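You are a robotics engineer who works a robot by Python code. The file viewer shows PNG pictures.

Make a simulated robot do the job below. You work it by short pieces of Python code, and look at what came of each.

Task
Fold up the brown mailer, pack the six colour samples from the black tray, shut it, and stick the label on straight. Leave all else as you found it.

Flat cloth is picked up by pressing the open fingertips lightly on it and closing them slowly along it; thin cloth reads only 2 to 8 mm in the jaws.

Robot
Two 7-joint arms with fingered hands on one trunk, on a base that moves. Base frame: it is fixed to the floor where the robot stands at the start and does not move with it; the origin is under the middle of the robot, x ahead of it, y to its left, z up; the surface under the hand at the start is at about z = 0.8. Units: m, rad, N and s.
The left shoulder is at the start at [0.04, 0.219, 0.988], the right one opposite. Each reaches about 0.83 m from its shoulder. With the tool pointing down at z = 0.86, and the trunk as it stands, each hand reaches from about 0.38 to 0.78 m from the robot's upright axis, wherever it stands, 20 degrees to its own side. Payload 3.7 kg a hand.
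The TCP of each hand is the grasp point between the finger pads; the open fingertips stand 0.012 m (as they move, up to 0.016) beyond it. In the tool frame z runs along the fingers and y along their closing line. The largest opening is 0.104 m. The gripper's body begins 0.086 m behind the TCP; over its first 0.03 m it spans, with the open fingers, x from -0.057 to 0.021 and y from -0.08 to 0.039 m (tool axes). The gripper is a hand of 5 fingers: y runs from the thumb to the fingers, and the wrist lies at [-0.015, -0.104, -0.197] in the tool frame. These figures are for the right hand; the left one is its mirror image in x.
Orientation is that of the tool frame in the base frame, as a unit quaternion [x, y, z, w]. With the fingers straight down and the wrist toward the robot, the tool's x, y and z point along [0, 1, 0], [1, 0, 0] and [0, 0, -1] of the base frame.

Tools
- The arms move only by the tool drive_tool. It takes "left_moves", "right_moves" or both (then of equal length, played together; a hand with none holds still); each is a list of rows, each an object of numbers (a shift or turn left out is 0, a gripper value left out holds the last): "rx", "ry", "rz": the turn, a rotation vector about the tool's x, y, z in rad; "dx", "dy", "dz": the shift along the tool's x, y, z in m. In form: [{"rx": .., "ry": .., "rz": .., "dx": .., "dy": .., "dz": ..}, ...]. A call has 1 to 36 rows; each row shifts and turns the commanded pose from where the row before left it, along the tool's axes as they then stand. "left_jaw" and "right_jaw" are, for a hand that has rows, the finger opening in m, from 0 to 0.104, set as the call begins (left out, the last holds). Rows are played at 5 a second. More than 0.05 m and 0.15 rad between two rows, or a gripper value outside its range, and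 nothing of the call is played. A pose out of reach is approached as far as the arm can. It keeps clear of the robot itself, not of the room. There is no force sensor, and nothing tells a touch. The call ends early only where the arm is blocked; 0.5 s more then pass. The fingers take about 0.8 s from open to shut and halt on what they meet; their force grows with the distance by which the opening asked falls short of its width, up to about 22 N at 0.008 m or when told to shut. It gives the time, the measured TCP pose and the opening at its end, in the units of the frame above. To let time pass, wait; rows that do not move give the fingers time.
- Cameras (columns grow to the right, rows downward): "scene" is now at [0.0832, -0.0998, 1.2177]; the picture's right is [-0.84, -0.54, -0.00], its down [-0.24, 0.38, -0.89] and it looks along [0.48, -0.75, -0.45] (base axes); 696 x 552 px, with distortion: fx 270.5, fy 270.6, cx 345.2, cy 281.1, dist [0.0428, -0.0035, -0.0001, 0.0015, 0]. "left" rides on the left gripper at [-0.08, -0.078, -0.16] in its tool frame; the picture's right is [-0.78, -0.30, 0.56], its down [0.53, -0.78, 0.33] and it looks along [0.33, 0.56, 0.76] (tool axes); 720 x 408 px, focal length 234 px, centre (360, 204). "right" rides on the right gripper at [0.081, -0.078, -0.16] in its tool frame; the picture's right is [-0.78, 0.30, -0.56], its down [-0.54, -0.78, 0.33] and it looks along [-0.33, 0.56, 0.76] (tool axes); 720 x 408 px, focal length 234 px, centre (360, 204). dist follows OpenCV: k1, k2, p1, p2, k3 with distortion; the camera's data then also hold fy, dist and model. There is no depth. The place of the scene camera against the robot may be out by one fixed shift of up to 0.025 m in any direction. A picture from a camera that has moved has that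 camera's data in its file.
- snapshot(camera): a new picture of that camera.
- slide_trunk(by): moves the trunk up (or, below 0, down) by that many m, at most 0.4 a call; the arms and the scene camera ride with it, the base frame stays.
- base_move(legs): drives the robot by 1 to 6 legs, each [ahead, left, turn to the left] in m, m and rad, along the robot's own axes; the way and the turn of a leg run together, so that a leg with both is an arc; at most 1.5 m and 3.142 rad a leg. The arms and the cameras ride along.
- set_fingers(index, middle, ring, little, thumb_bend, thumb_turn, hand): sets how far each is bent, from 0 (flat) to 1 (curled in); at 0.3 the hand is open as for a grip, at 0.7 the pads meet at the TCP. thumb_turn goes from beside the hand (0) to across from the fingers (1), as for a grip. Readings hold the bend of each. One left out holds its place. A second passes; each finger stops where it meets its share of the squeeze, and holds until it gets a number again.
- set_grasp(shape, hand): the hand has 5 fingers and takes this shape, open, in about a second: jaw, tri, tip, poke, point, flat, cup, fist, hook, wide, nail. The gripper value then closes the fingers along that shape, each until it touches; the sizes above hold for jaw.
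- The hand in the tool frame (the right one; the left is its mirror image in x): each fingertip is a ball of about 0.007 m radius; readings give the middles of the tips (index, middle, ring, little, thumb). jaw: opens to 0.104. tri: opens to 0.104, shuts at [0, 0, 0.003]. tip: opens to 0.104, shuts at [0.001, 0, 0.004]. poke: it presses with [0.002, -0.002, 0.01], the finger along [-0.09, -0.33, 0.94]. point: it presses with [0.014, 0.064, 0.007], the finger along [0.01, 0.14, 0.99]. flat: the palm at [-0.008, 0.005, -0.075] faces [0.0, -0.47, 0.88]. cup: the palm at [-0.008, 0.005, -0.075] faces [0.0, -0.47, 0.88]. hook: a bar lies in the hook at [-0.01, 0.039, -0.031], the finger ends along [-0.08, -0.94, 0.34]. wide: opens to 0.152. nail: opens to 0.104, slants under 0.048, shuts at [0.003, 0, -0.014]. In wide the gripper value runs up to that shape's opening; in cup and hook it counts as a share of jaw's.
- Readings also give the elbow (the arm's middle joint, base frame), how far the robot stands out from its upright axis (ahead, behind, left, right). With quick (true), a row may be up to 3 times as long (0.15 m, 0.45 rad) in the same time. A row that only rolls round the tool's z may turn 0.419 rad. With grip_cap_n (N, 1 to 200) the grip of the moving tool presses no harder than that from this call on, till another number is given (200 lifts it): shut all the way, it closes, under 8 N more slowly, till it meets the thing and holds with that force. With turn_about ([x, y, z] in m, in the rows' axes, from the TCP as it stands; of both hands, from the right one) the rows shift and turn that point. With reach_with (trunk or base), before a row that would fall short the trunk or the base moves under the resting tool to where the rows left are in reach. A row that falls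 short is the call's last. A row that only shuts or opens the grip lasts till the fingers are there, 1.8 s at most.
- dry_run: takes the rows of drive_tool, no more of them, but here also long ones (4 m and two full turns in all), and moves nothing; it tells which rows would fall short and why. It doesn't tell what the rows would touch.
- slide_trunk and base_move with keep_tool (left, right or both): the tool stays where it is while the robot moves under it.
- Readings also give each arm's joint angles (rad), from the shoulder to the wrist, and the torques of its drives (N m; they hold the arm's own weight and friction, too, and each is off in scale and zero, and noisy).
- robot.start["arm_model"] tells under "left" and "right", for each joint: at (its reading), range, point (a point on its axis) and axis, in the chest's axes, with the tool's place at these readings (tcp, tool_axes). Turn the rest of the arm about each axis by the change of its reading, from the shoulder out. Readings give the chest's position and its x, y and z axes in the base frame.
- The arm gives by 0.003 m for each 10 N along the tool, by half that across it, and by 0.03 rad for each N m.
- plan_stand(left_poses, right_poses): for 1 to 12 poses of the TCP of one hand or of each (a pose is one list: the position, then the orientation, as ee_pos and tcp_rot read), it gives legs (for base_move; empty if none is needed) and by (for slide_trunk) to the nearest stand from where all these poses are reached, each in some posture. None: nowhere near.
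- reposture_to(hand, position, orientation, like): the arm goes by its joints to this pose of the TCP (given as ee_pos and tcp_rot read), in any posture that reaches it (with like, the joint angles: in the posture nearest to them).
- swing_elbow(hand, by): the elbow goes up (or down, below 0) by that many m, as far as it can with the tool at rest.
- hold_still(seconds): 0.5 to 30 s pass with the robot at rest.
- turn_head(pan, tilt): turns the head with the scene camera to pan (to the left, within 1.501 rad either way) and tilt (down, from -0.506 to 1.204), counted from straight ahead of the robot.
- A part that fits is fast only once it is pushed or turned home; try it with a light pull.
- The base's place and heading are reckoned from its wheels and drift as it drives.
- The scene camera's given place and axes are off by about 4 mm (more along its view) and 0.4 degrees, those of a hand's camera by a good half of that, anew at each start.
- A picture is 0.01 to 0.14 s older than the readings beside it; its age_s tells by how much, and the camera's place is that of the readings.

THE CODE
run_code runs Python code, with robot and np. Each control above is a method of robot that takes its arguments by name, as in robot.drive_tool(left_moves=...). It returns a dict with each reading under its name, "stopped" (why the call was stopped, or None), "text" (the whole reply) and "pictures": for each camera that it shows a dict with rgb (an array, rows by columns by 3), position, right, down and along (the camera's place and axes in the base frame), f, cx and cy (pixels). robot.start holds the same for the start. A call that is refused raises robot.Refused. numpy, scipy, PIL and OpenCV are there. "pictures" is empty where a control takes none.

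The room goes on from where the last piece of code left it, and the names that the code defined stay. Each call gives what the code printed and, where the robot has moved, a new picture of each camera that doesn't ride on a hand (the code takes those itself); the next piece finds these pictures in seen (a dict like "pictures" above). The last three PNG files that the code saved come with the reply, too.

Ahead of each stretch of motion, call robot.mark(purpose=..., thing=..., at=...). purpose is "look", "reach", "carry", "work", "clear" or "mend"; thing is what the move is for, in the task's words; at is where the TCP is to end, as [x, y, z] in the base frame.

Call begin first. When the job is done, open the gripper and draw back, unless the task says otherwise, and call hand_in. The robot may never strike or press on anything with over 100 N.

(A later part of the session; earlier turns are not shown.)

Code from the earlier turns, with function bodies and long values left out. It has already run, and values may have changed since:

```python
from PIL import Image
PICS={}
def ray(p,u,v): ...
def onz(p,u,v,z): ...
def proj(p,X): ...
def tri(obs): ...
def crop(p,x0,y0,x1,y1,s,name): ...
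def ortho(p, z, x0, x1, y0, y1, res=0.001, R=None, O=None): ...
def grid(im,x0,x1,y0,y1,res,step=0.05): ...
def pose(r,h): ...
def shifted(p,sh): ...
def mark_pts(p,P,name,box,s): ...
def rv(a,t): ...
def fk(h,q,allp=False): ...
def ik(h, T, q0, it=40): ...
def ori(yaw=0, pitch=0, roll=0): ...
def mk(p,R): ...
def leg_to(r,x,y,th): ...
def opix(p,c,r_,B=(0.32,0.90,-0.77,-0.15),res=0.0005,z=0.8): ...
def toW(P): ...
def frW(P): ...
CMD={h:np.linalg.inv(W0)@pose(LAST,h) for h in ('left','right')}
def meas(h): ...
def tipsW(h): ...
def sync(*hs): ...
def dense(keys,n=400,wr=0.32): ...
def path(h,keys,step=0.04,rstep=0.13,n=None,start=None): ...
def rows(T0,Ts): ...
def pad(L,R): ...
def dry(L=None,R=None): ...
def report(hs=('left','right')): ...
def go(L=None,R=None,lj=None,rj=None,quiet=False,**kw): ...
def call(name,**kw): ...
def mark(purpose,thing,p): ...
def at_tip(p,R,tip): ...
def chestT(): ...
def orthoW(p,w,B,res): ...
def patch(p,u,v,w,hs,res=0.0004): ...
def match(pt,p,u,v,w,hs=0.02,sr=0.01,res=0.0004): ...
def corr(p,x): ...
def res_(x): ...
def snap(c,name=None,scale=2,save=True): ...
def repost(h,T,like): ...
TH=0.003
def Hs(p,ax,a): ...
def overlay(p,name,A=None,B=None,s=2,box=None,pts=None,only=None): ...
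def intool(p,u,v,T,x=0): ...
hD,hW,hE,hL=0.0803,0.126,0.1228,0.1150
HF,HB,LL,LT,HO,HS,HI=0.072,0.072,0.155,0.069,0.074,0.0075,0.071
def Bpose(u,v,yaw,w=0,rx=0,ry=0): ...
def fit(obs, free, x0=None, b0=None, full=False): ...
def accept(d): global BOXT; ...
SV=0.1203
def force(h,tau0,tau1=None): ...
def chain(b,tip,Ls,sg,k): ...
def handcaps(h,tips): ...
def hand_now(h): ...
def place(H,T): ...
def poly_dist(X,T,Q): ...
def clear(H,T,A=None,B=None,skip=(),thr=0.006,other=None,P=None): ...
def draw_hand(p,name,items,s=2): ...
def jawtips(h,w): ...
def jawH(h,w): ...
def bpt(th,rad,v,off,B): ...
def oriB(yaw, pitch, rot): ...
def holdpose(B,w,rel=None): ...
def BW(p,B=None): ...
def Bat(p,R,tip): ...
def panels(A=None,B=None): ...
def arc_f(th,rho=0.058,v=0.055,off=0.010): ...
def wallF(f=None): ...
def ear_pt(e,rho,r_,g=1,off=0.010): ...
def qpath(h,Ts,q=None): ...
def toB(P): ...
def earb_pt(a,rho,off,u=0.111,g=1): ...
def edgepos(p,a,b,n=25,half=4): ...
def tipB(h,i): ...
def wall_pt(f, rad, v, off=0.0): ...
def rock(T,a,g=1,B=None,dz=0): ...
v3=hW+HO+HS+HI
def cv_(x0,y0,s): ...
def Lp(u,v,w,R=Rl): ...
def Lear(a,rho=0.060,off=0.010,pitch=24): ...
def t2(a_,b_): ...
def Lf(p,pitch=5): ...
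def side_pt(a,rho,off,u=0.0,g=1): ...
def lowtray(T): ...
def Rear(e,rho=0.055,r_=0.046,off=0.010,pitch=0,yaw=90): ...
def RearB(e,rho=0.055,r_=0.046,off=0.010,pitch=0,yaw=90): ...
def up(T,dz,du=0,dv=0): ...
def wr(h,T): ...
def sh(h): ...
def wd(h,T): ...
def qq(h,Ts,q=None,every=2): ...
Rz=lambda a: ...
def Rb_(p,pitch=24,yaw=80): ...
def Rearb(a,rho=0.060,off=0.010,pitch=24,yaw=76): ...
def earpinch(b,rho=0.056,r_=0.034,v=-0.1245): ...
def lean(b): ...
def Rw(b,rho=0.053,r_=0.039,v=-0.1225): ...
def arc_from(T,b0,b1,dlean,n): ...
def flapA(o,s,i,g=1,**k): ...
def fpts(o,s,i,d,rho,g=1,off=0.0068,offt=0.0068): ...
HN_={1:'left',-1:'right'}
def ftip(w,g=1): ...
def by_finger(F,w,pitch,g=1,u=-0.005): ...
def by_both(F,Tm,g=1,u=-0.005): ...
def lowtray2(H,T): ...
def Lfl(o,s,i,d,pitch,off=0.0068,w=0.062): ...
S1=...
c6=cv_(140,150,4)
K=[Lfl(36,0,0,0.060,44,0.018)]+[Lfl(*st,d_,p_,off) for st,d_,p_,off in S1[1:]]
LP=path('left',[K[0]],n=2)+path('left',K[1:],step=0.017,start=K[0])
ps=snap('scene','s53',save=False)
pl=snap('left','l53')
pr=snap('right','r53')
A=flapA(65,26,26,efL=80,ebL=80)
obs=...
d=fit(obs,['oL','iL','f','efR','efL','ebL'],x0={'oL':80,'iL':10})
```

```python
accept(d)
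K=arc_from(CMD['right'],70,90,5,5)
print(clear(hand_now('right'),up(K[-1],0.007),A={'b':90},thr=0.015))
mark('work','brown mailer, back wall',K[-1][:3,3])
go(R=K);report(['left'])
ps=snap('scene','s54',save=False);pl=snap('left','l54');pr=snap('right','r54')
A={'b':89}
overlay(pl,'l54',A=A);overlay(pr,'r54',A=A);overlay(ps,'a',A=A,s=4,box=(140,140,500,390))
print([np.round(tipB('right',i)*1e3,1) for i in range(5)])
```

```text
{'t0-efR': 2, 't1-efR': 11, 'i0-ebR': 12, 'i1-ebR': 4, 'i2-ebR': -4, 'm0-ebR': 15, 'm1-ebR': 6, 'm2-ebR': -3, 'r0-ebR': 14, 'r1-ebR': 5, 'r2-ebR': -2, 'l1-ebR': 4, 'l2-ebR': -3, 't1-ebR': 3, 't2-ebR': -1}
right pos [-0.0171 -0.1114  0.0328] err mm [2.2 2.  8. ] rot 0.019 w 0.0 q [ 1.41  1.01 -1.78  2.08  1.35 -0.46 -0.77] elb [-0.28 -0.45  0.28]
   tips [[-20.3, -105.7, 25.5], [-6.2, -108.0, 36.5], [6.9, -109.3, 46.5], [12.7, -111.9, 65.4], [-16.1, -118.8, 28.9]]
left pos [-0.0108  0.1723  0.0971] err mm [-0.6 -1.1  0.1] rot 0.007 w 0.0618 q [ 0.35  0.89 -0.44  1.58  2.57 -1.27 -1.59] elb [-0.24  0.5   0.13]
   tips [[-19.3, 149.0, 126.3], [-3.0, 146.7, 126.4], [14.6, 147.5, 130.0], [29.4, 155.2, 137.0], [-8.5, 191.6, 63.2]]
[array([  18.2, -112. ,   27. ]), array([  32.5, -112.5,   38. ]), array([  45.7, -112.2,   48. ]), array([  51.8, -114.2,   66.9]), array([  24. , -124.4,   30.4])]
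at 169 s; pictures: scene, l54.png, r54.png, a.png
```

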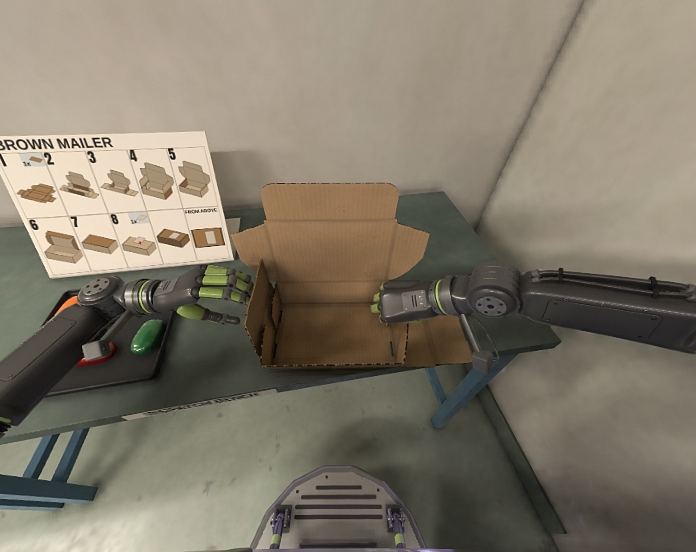

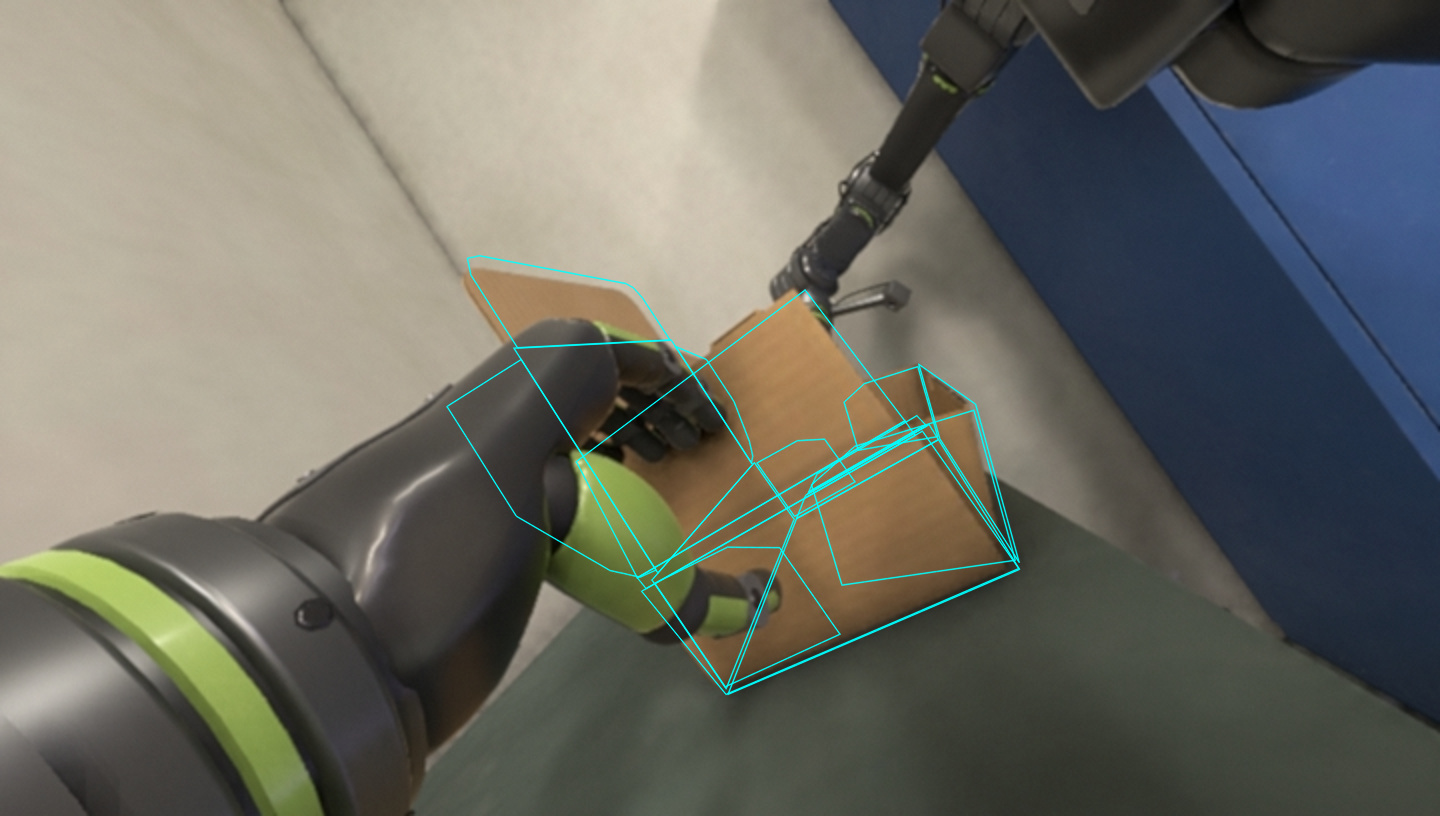

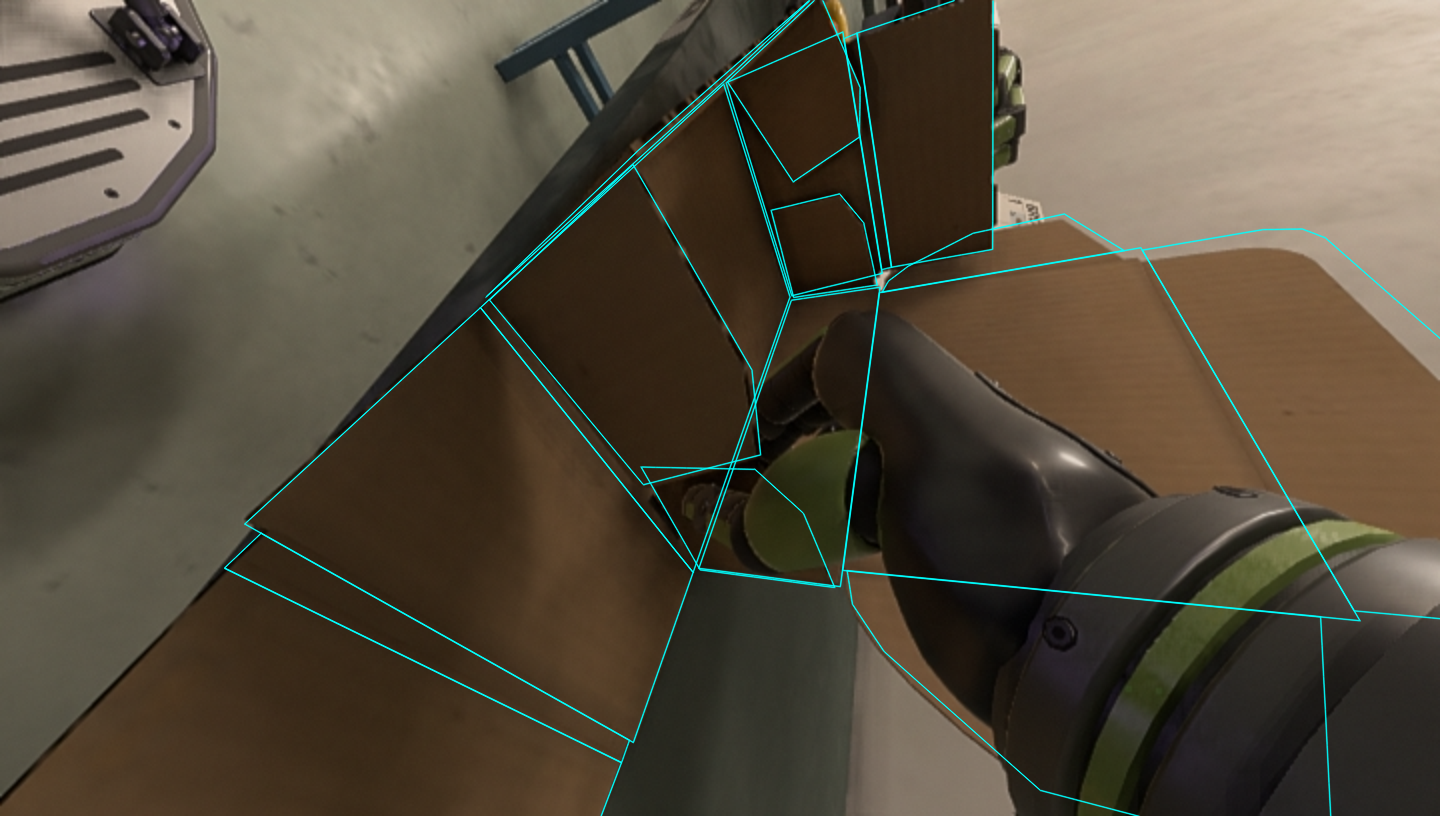

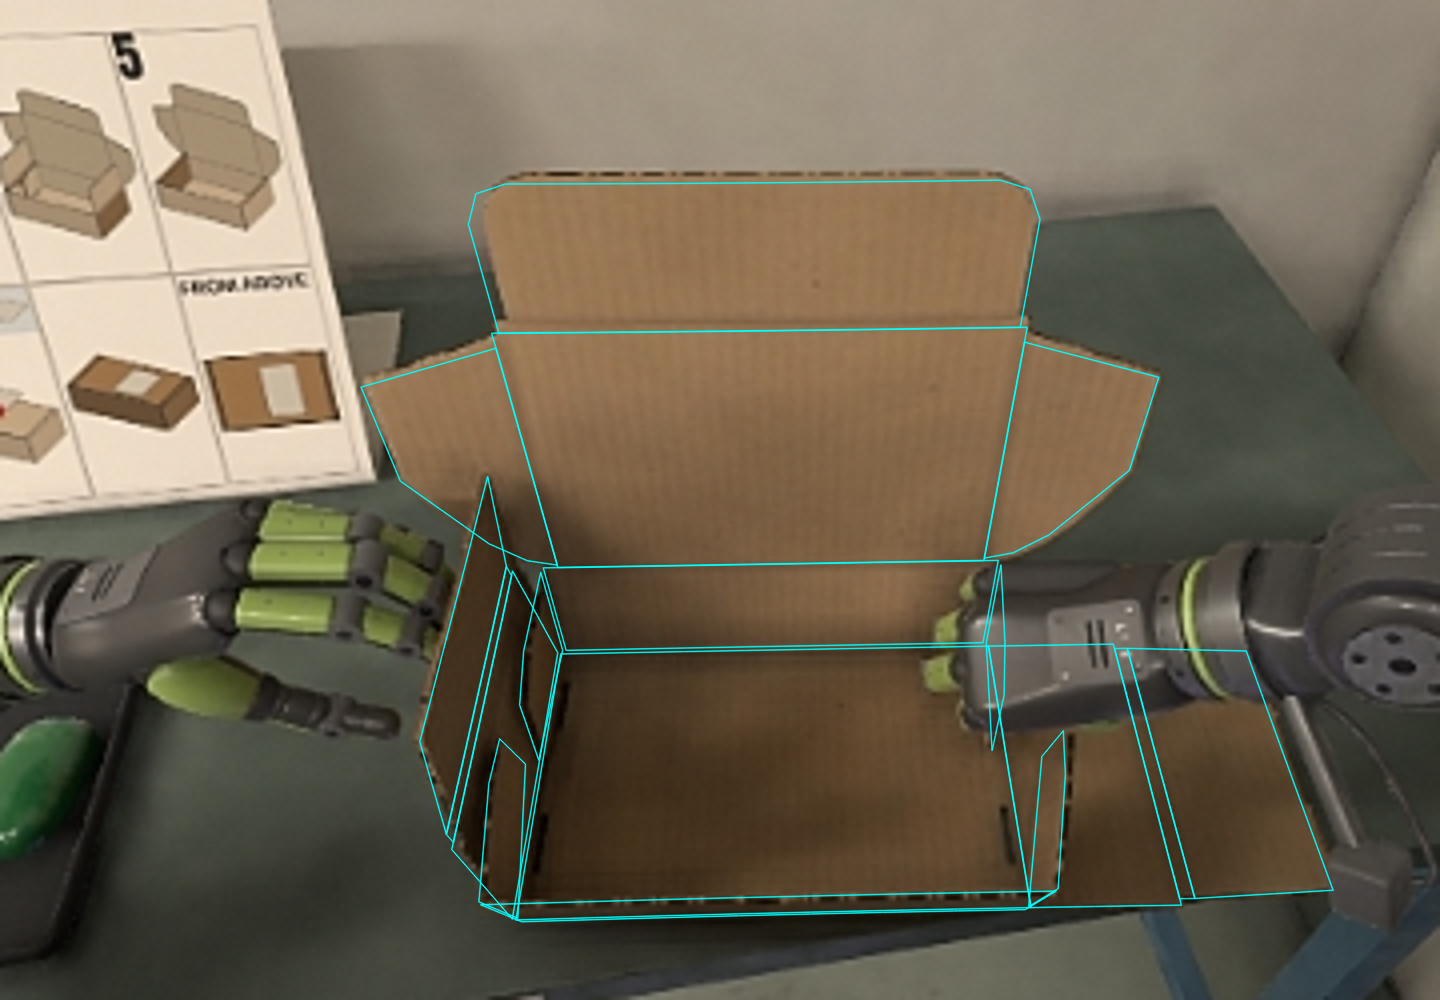

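```python
accept({'b':88.5,'lid':0})
K=[Lfl(89,13,13,0.052,53),Lfl(90,22,22,0.051,48),Lfl(90,29,29,0.051,44)]
T,w_,p_=by_both(*fpts(90,35,35,0.051,0.055));K.append(T);print(w_,p_)
LP=path('left',K,step=0.011)
mark('work','brown mailer, left inner wall',K[-1][:3,3])
go(L=LP);report(['right'])
print([np.round(tipB('left',i)*1e3,1) for i in range(5)])
ps=snap('scene','s55',save=False);pl=snap('left','l55');pr=snap('right','r55')
A=flapA(90,35,35,efL=92,ebL=90)
overlay(pl,'l55',A=A);overlay(pr,'b',A=A,s=5,box=(300,0,560,190));overlay(ps,'a',A=A,s=7,box=(190,220,370,390))
```

```text
0.06142884062873966 41.97595963529091
left pos [-0.0171  0.1176  0.0852] err mm [-0.1  1.3  0.7] rot 0.014 w 0.0602 q [ 0.49  0.89 -0.6   1.76  2.29 -1.06 -1.34] elb [-0.22  0.49  0.14]
   tips [[-26.4, 89.4, 109.1], [-9.8, 86.8, 106.9], [7.6, 85.8, 112.0], [22.2, 91.7, 121.0], [-14.1, 144.3, 56.8]]
right pos [-0.0185 -0.111   0.0326] err mm [0.7 2.4 7.8] rot 0.015 w 0.0 q [ 1.41  1.01 -1.78  2.08  1.35 -0.46 -0.78] elb [-0.29 -0.45  0.28]
   tips [[-20.8, -106.0, 26.5], [-7.3, -107.2, 35.8], [5.5, -110.4, 46.9], [12.3, -112.4, 65.5], [-17.4, -119.6, 29.1]]
[array([-11.1,  81. , 110.6]), array([  5.7,  80.4, 108.4]), array([ 23.1,  81.5, 113.5]), array([ 36.9,  89.1, 122.5]), array([ -5.4, 137. ,  58.3])]
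at 171 s; pictures: scene, l55.png, b.png, a.png
```

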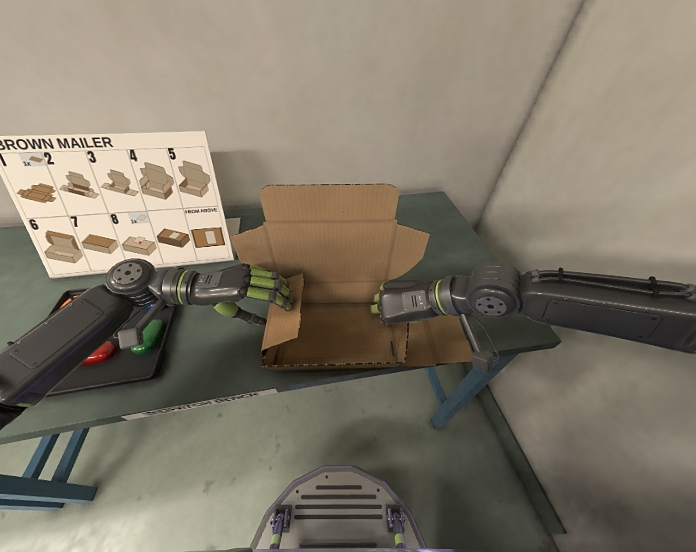

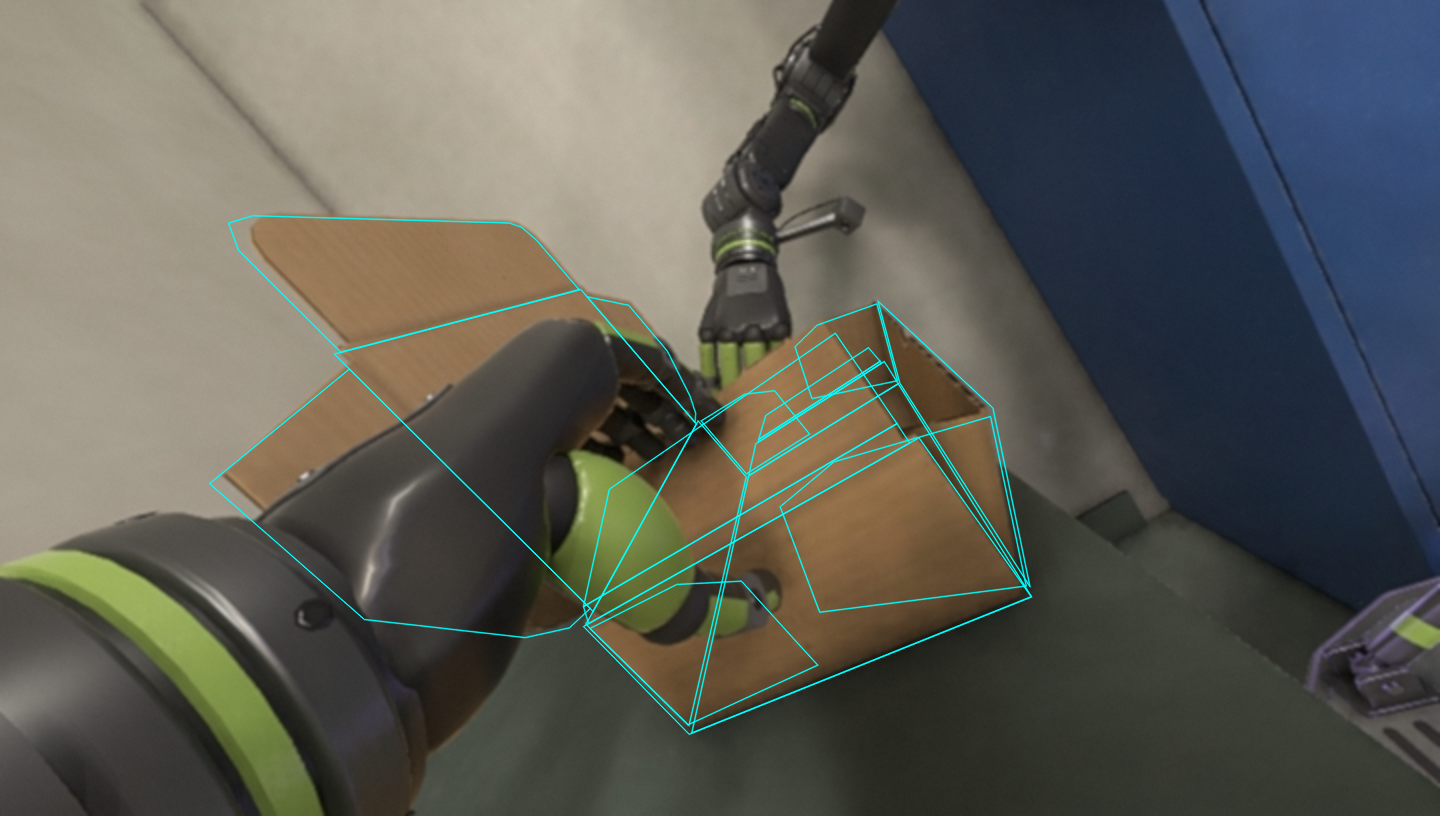

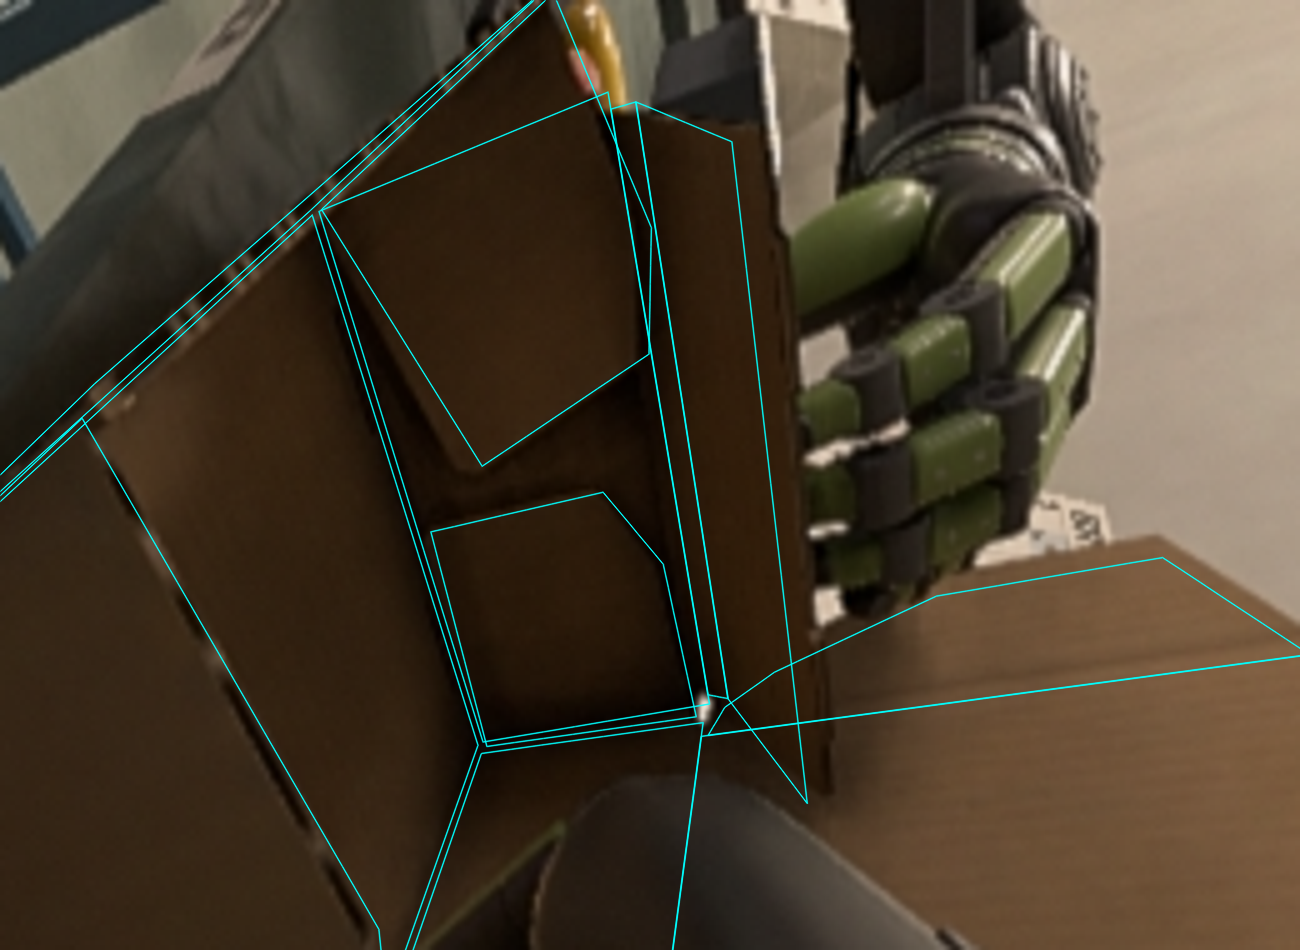

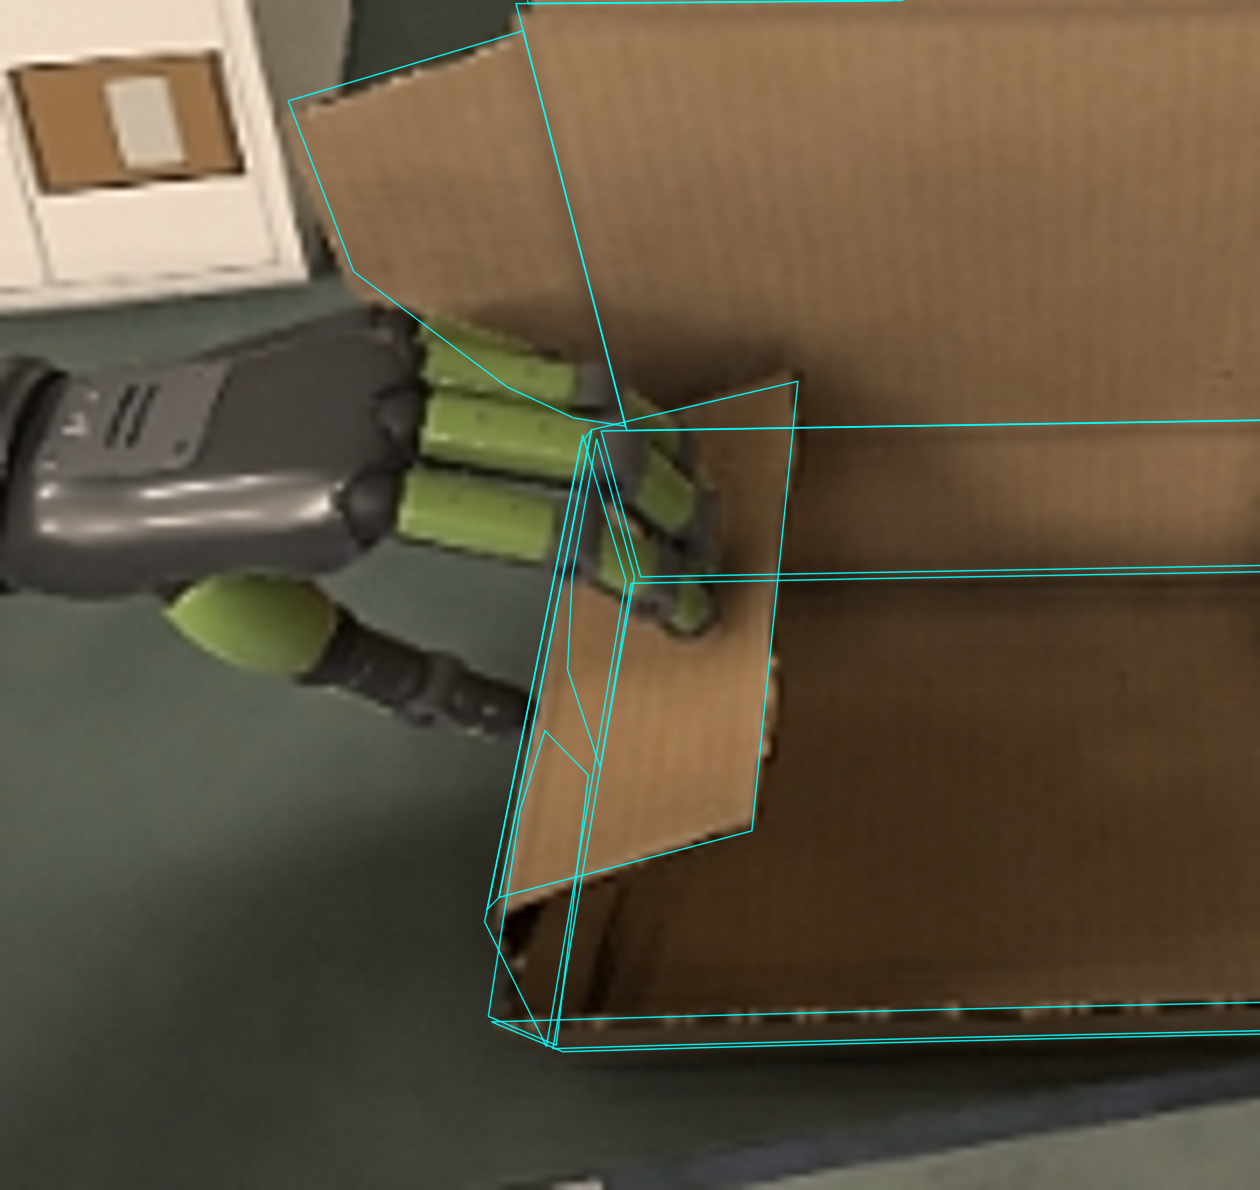

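```python
def roll_seg(sts,g=1,u=-0.005,step=0.011,wset=None):
    h=HN_[g];Ts=[by_both(*fpts(*st,g=g),g=g,u=u) for st in sts]
    w=Ts[-1][1] if wset is None else wset
    P=path(h,[t[0] for t in Ts],step=step,rstep=0.1);print('opening',round(w,4),'pitch',round(Ts[-1][2],1),len(P),'rows')
    go(L=P,lj=w) if g>0 else go(R=P,rj=w)
    print([np.round(tipB(h,i)*1e3,1) for i in range(5)])
roll_seg([(90,45,45,0.050,0.055)],wset=0.057)
roll_seg([(90,56,56,0.047,0.053)],wset=0.049)
ps=snap('scene','s56',save=False);pl=snap('left','l56');pr=snap('right','r56')
A=flapA(90,56,56,efL=95,ebL=90,f=76)
overlay(pl,'l56',A=A);overlay(pr,'b',A=A,s=5,box=(300,0,560,190),only=['iL']);overlay(ps,'a',A=A,s=7,box=(190,220,370,390),only=['iL'])
```

```text
opening 0.057 pitch 28.0 3 rows
left pos [-0.0174  0.1125  0.0789] err mm [ 0.1 -0.1  2.8] rot 0.016 w 0.0573 q [ 0.65  0.92 -0.73  1.85  2.04 -1.03 -1.09] elb [-0.2   0.5   0.17]
   tips [[-26.9, 80.3, 92.0], [-10.3, 79.6, 92.8], [6.2, 77.4, 96.5], [20.6, 80.1, 108.6], [-13.5, 143.7, 58.1]]
[array([-10.5,  72. ,  93.5]), array([ 6.1, 73.3, 94.3]), array([22.7, 73. , 98. ]), array([ 36.7,  77.5, 110.1]), array([ -4.8, 136.6,  59.6])]
opening 0.049 pitch 15.0 3 rows
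left pos [-0.0181  0.1115  0.0798] err mm [-0.6 -1.5 14.1] rot 0.042 w 0.0479 q [ 0.8   0.91 -0.83  1.9   1.84 -1.1  -0.86] elb [-0.17  0.48  0.18]
   tips [[-26.8, 81.5, 86.5], [-10.9, 78.0, 87.2], [6.6, 84.1, 88.5], [21.2, 84.2, 99.8], [-15.2, 138.7, 68.8]]
[array([-10.5,  73.2,  88. ]), array([ 5.7, 71.6, 88.7]), array([22.4, 79.7, 90. ]), array([ 36.8,  81.5, 101.3]), array([ -5.8, 131.4,  70.3])]
at 173 s; pictures: scene, l56.png, b.png, a.png
```

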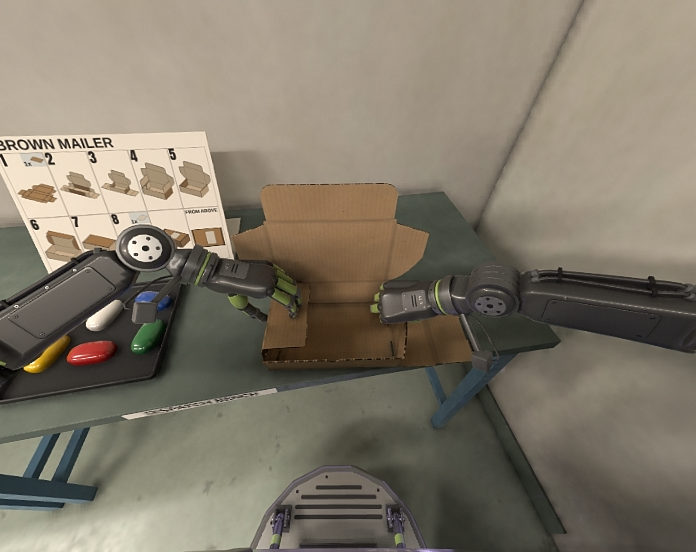

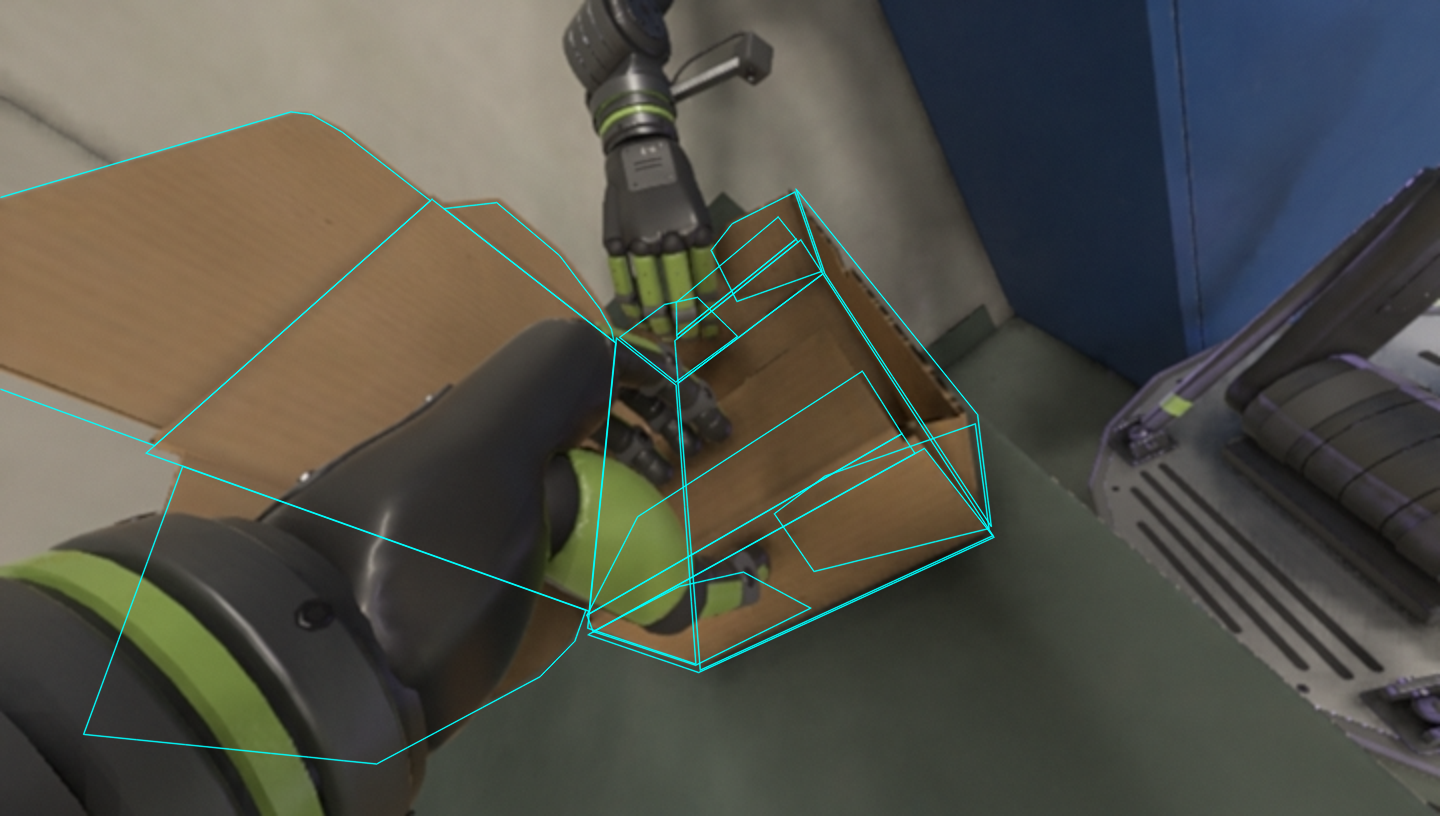

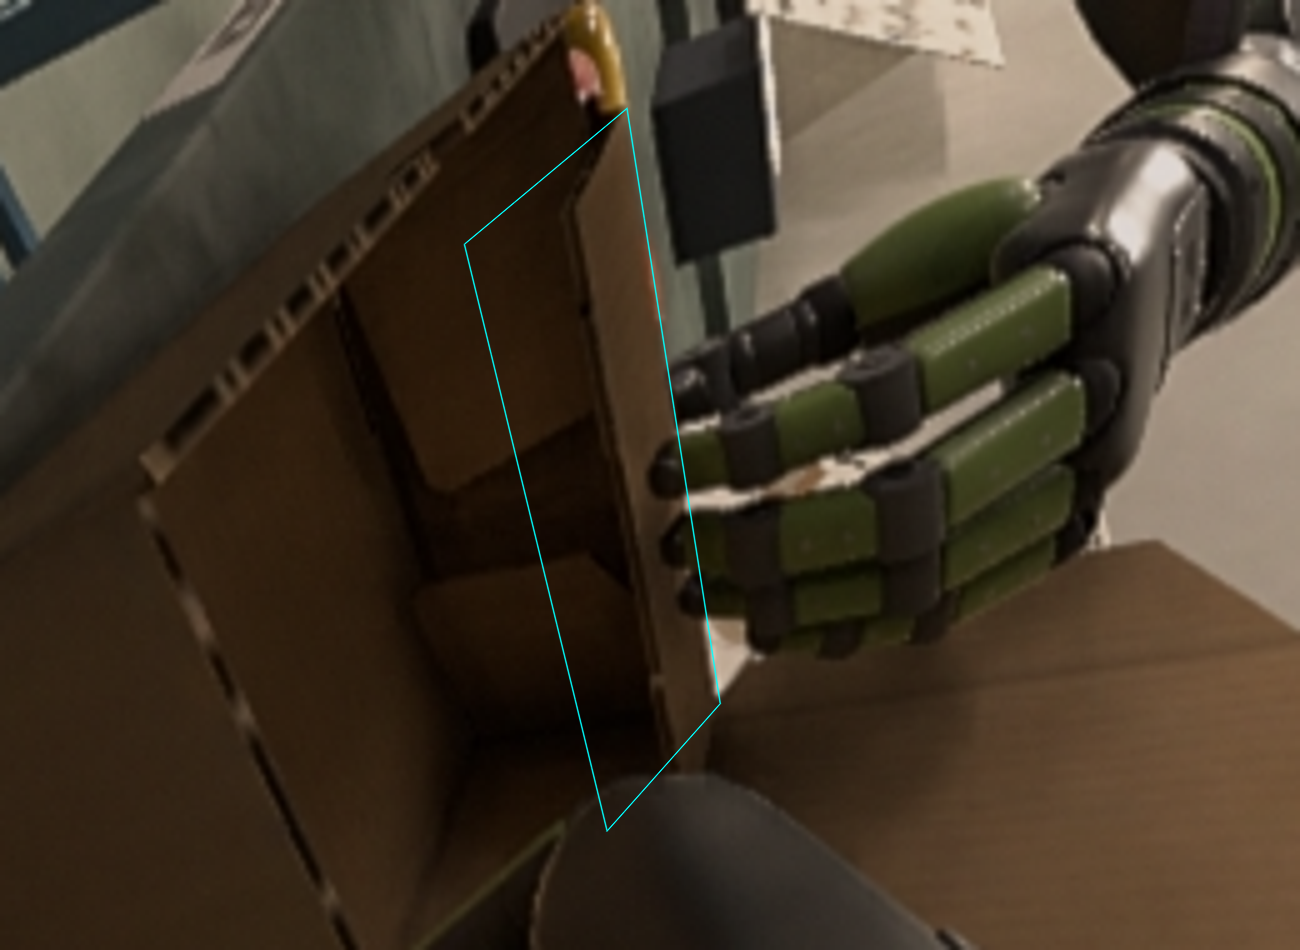

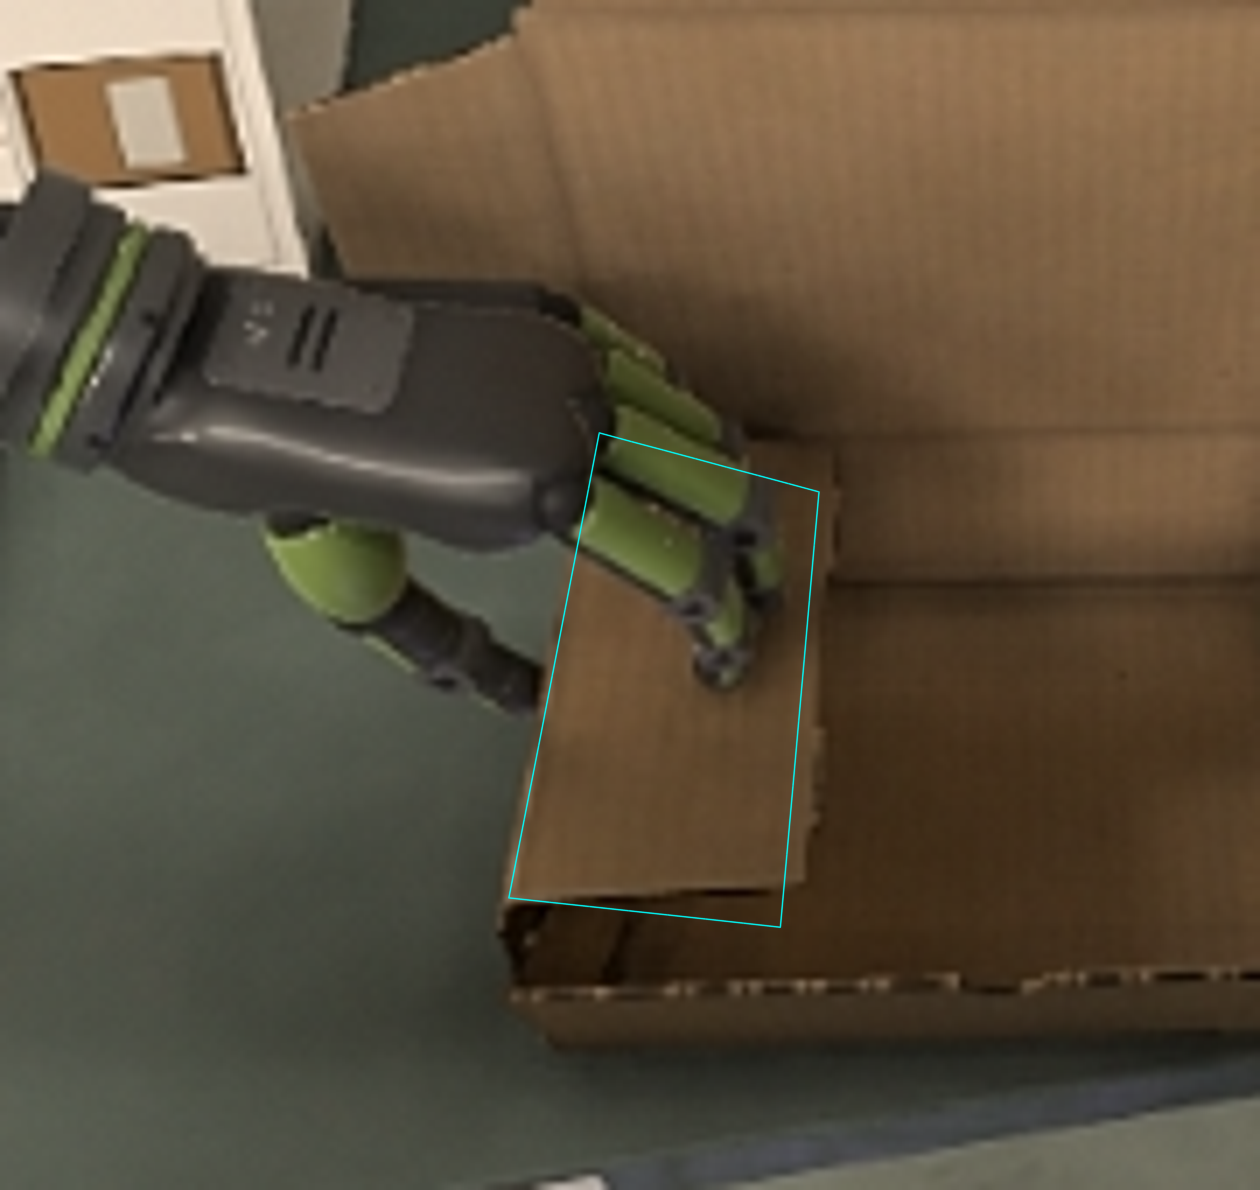

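```python
report()
def enh(p,x0,y0,x1,y1,s,name,gamma=0.55):
    im=np.array(crop(p,x0,y0,x1,y1,s,name)).astype(float)/255
    Image.fromarray((np.clip(im**gamma*1.05,0,1)*255).astype(np.uint8)).save(name+'.png')
enh(PICS['r56'],300,0,480,300,5,'a');enh(PICS['l56'],290,80,510,350,5,'b');enh(PICS['s56'],240,260,430,380,7,'c',0.7)
```

```text
left pos [-0.0181  0.1115  0.0798] err mm [-0.6 -1.5 14.1] rot 0.042 w 0.0479 q [ 0.8   0.91 -0.83  1.9   1.84 -1.1  -0.86] elb [-0.17  0.48  0.18]
   tips [[-26.8, 81.5, 86.5], [-10.9, 78.0, 87.2], [6.6, 84.1, 88.5], [21.2, 84.2, 99.8], [-15.2, 138.7, 68.8]]
right pos [-0.0185 -0.1112  0.0328] err mm [0.7 2.1 8. ] rot 0.019 w 0.0 q [ 1.41  1.   -1.78  2.07  1.35 -0.46 -0.78] elb [-0.28 -0.45  0.29]
   tips [[-21.0, -107.1, 26.9], [-8.4, -107.7, 37.2], [4.7, -111.7, 47.3], [12.1, -112.6, 65.8], [-17.4, -119.8, 29.3]]
at 173 s; pictures: a.png, b.png, c.png
```

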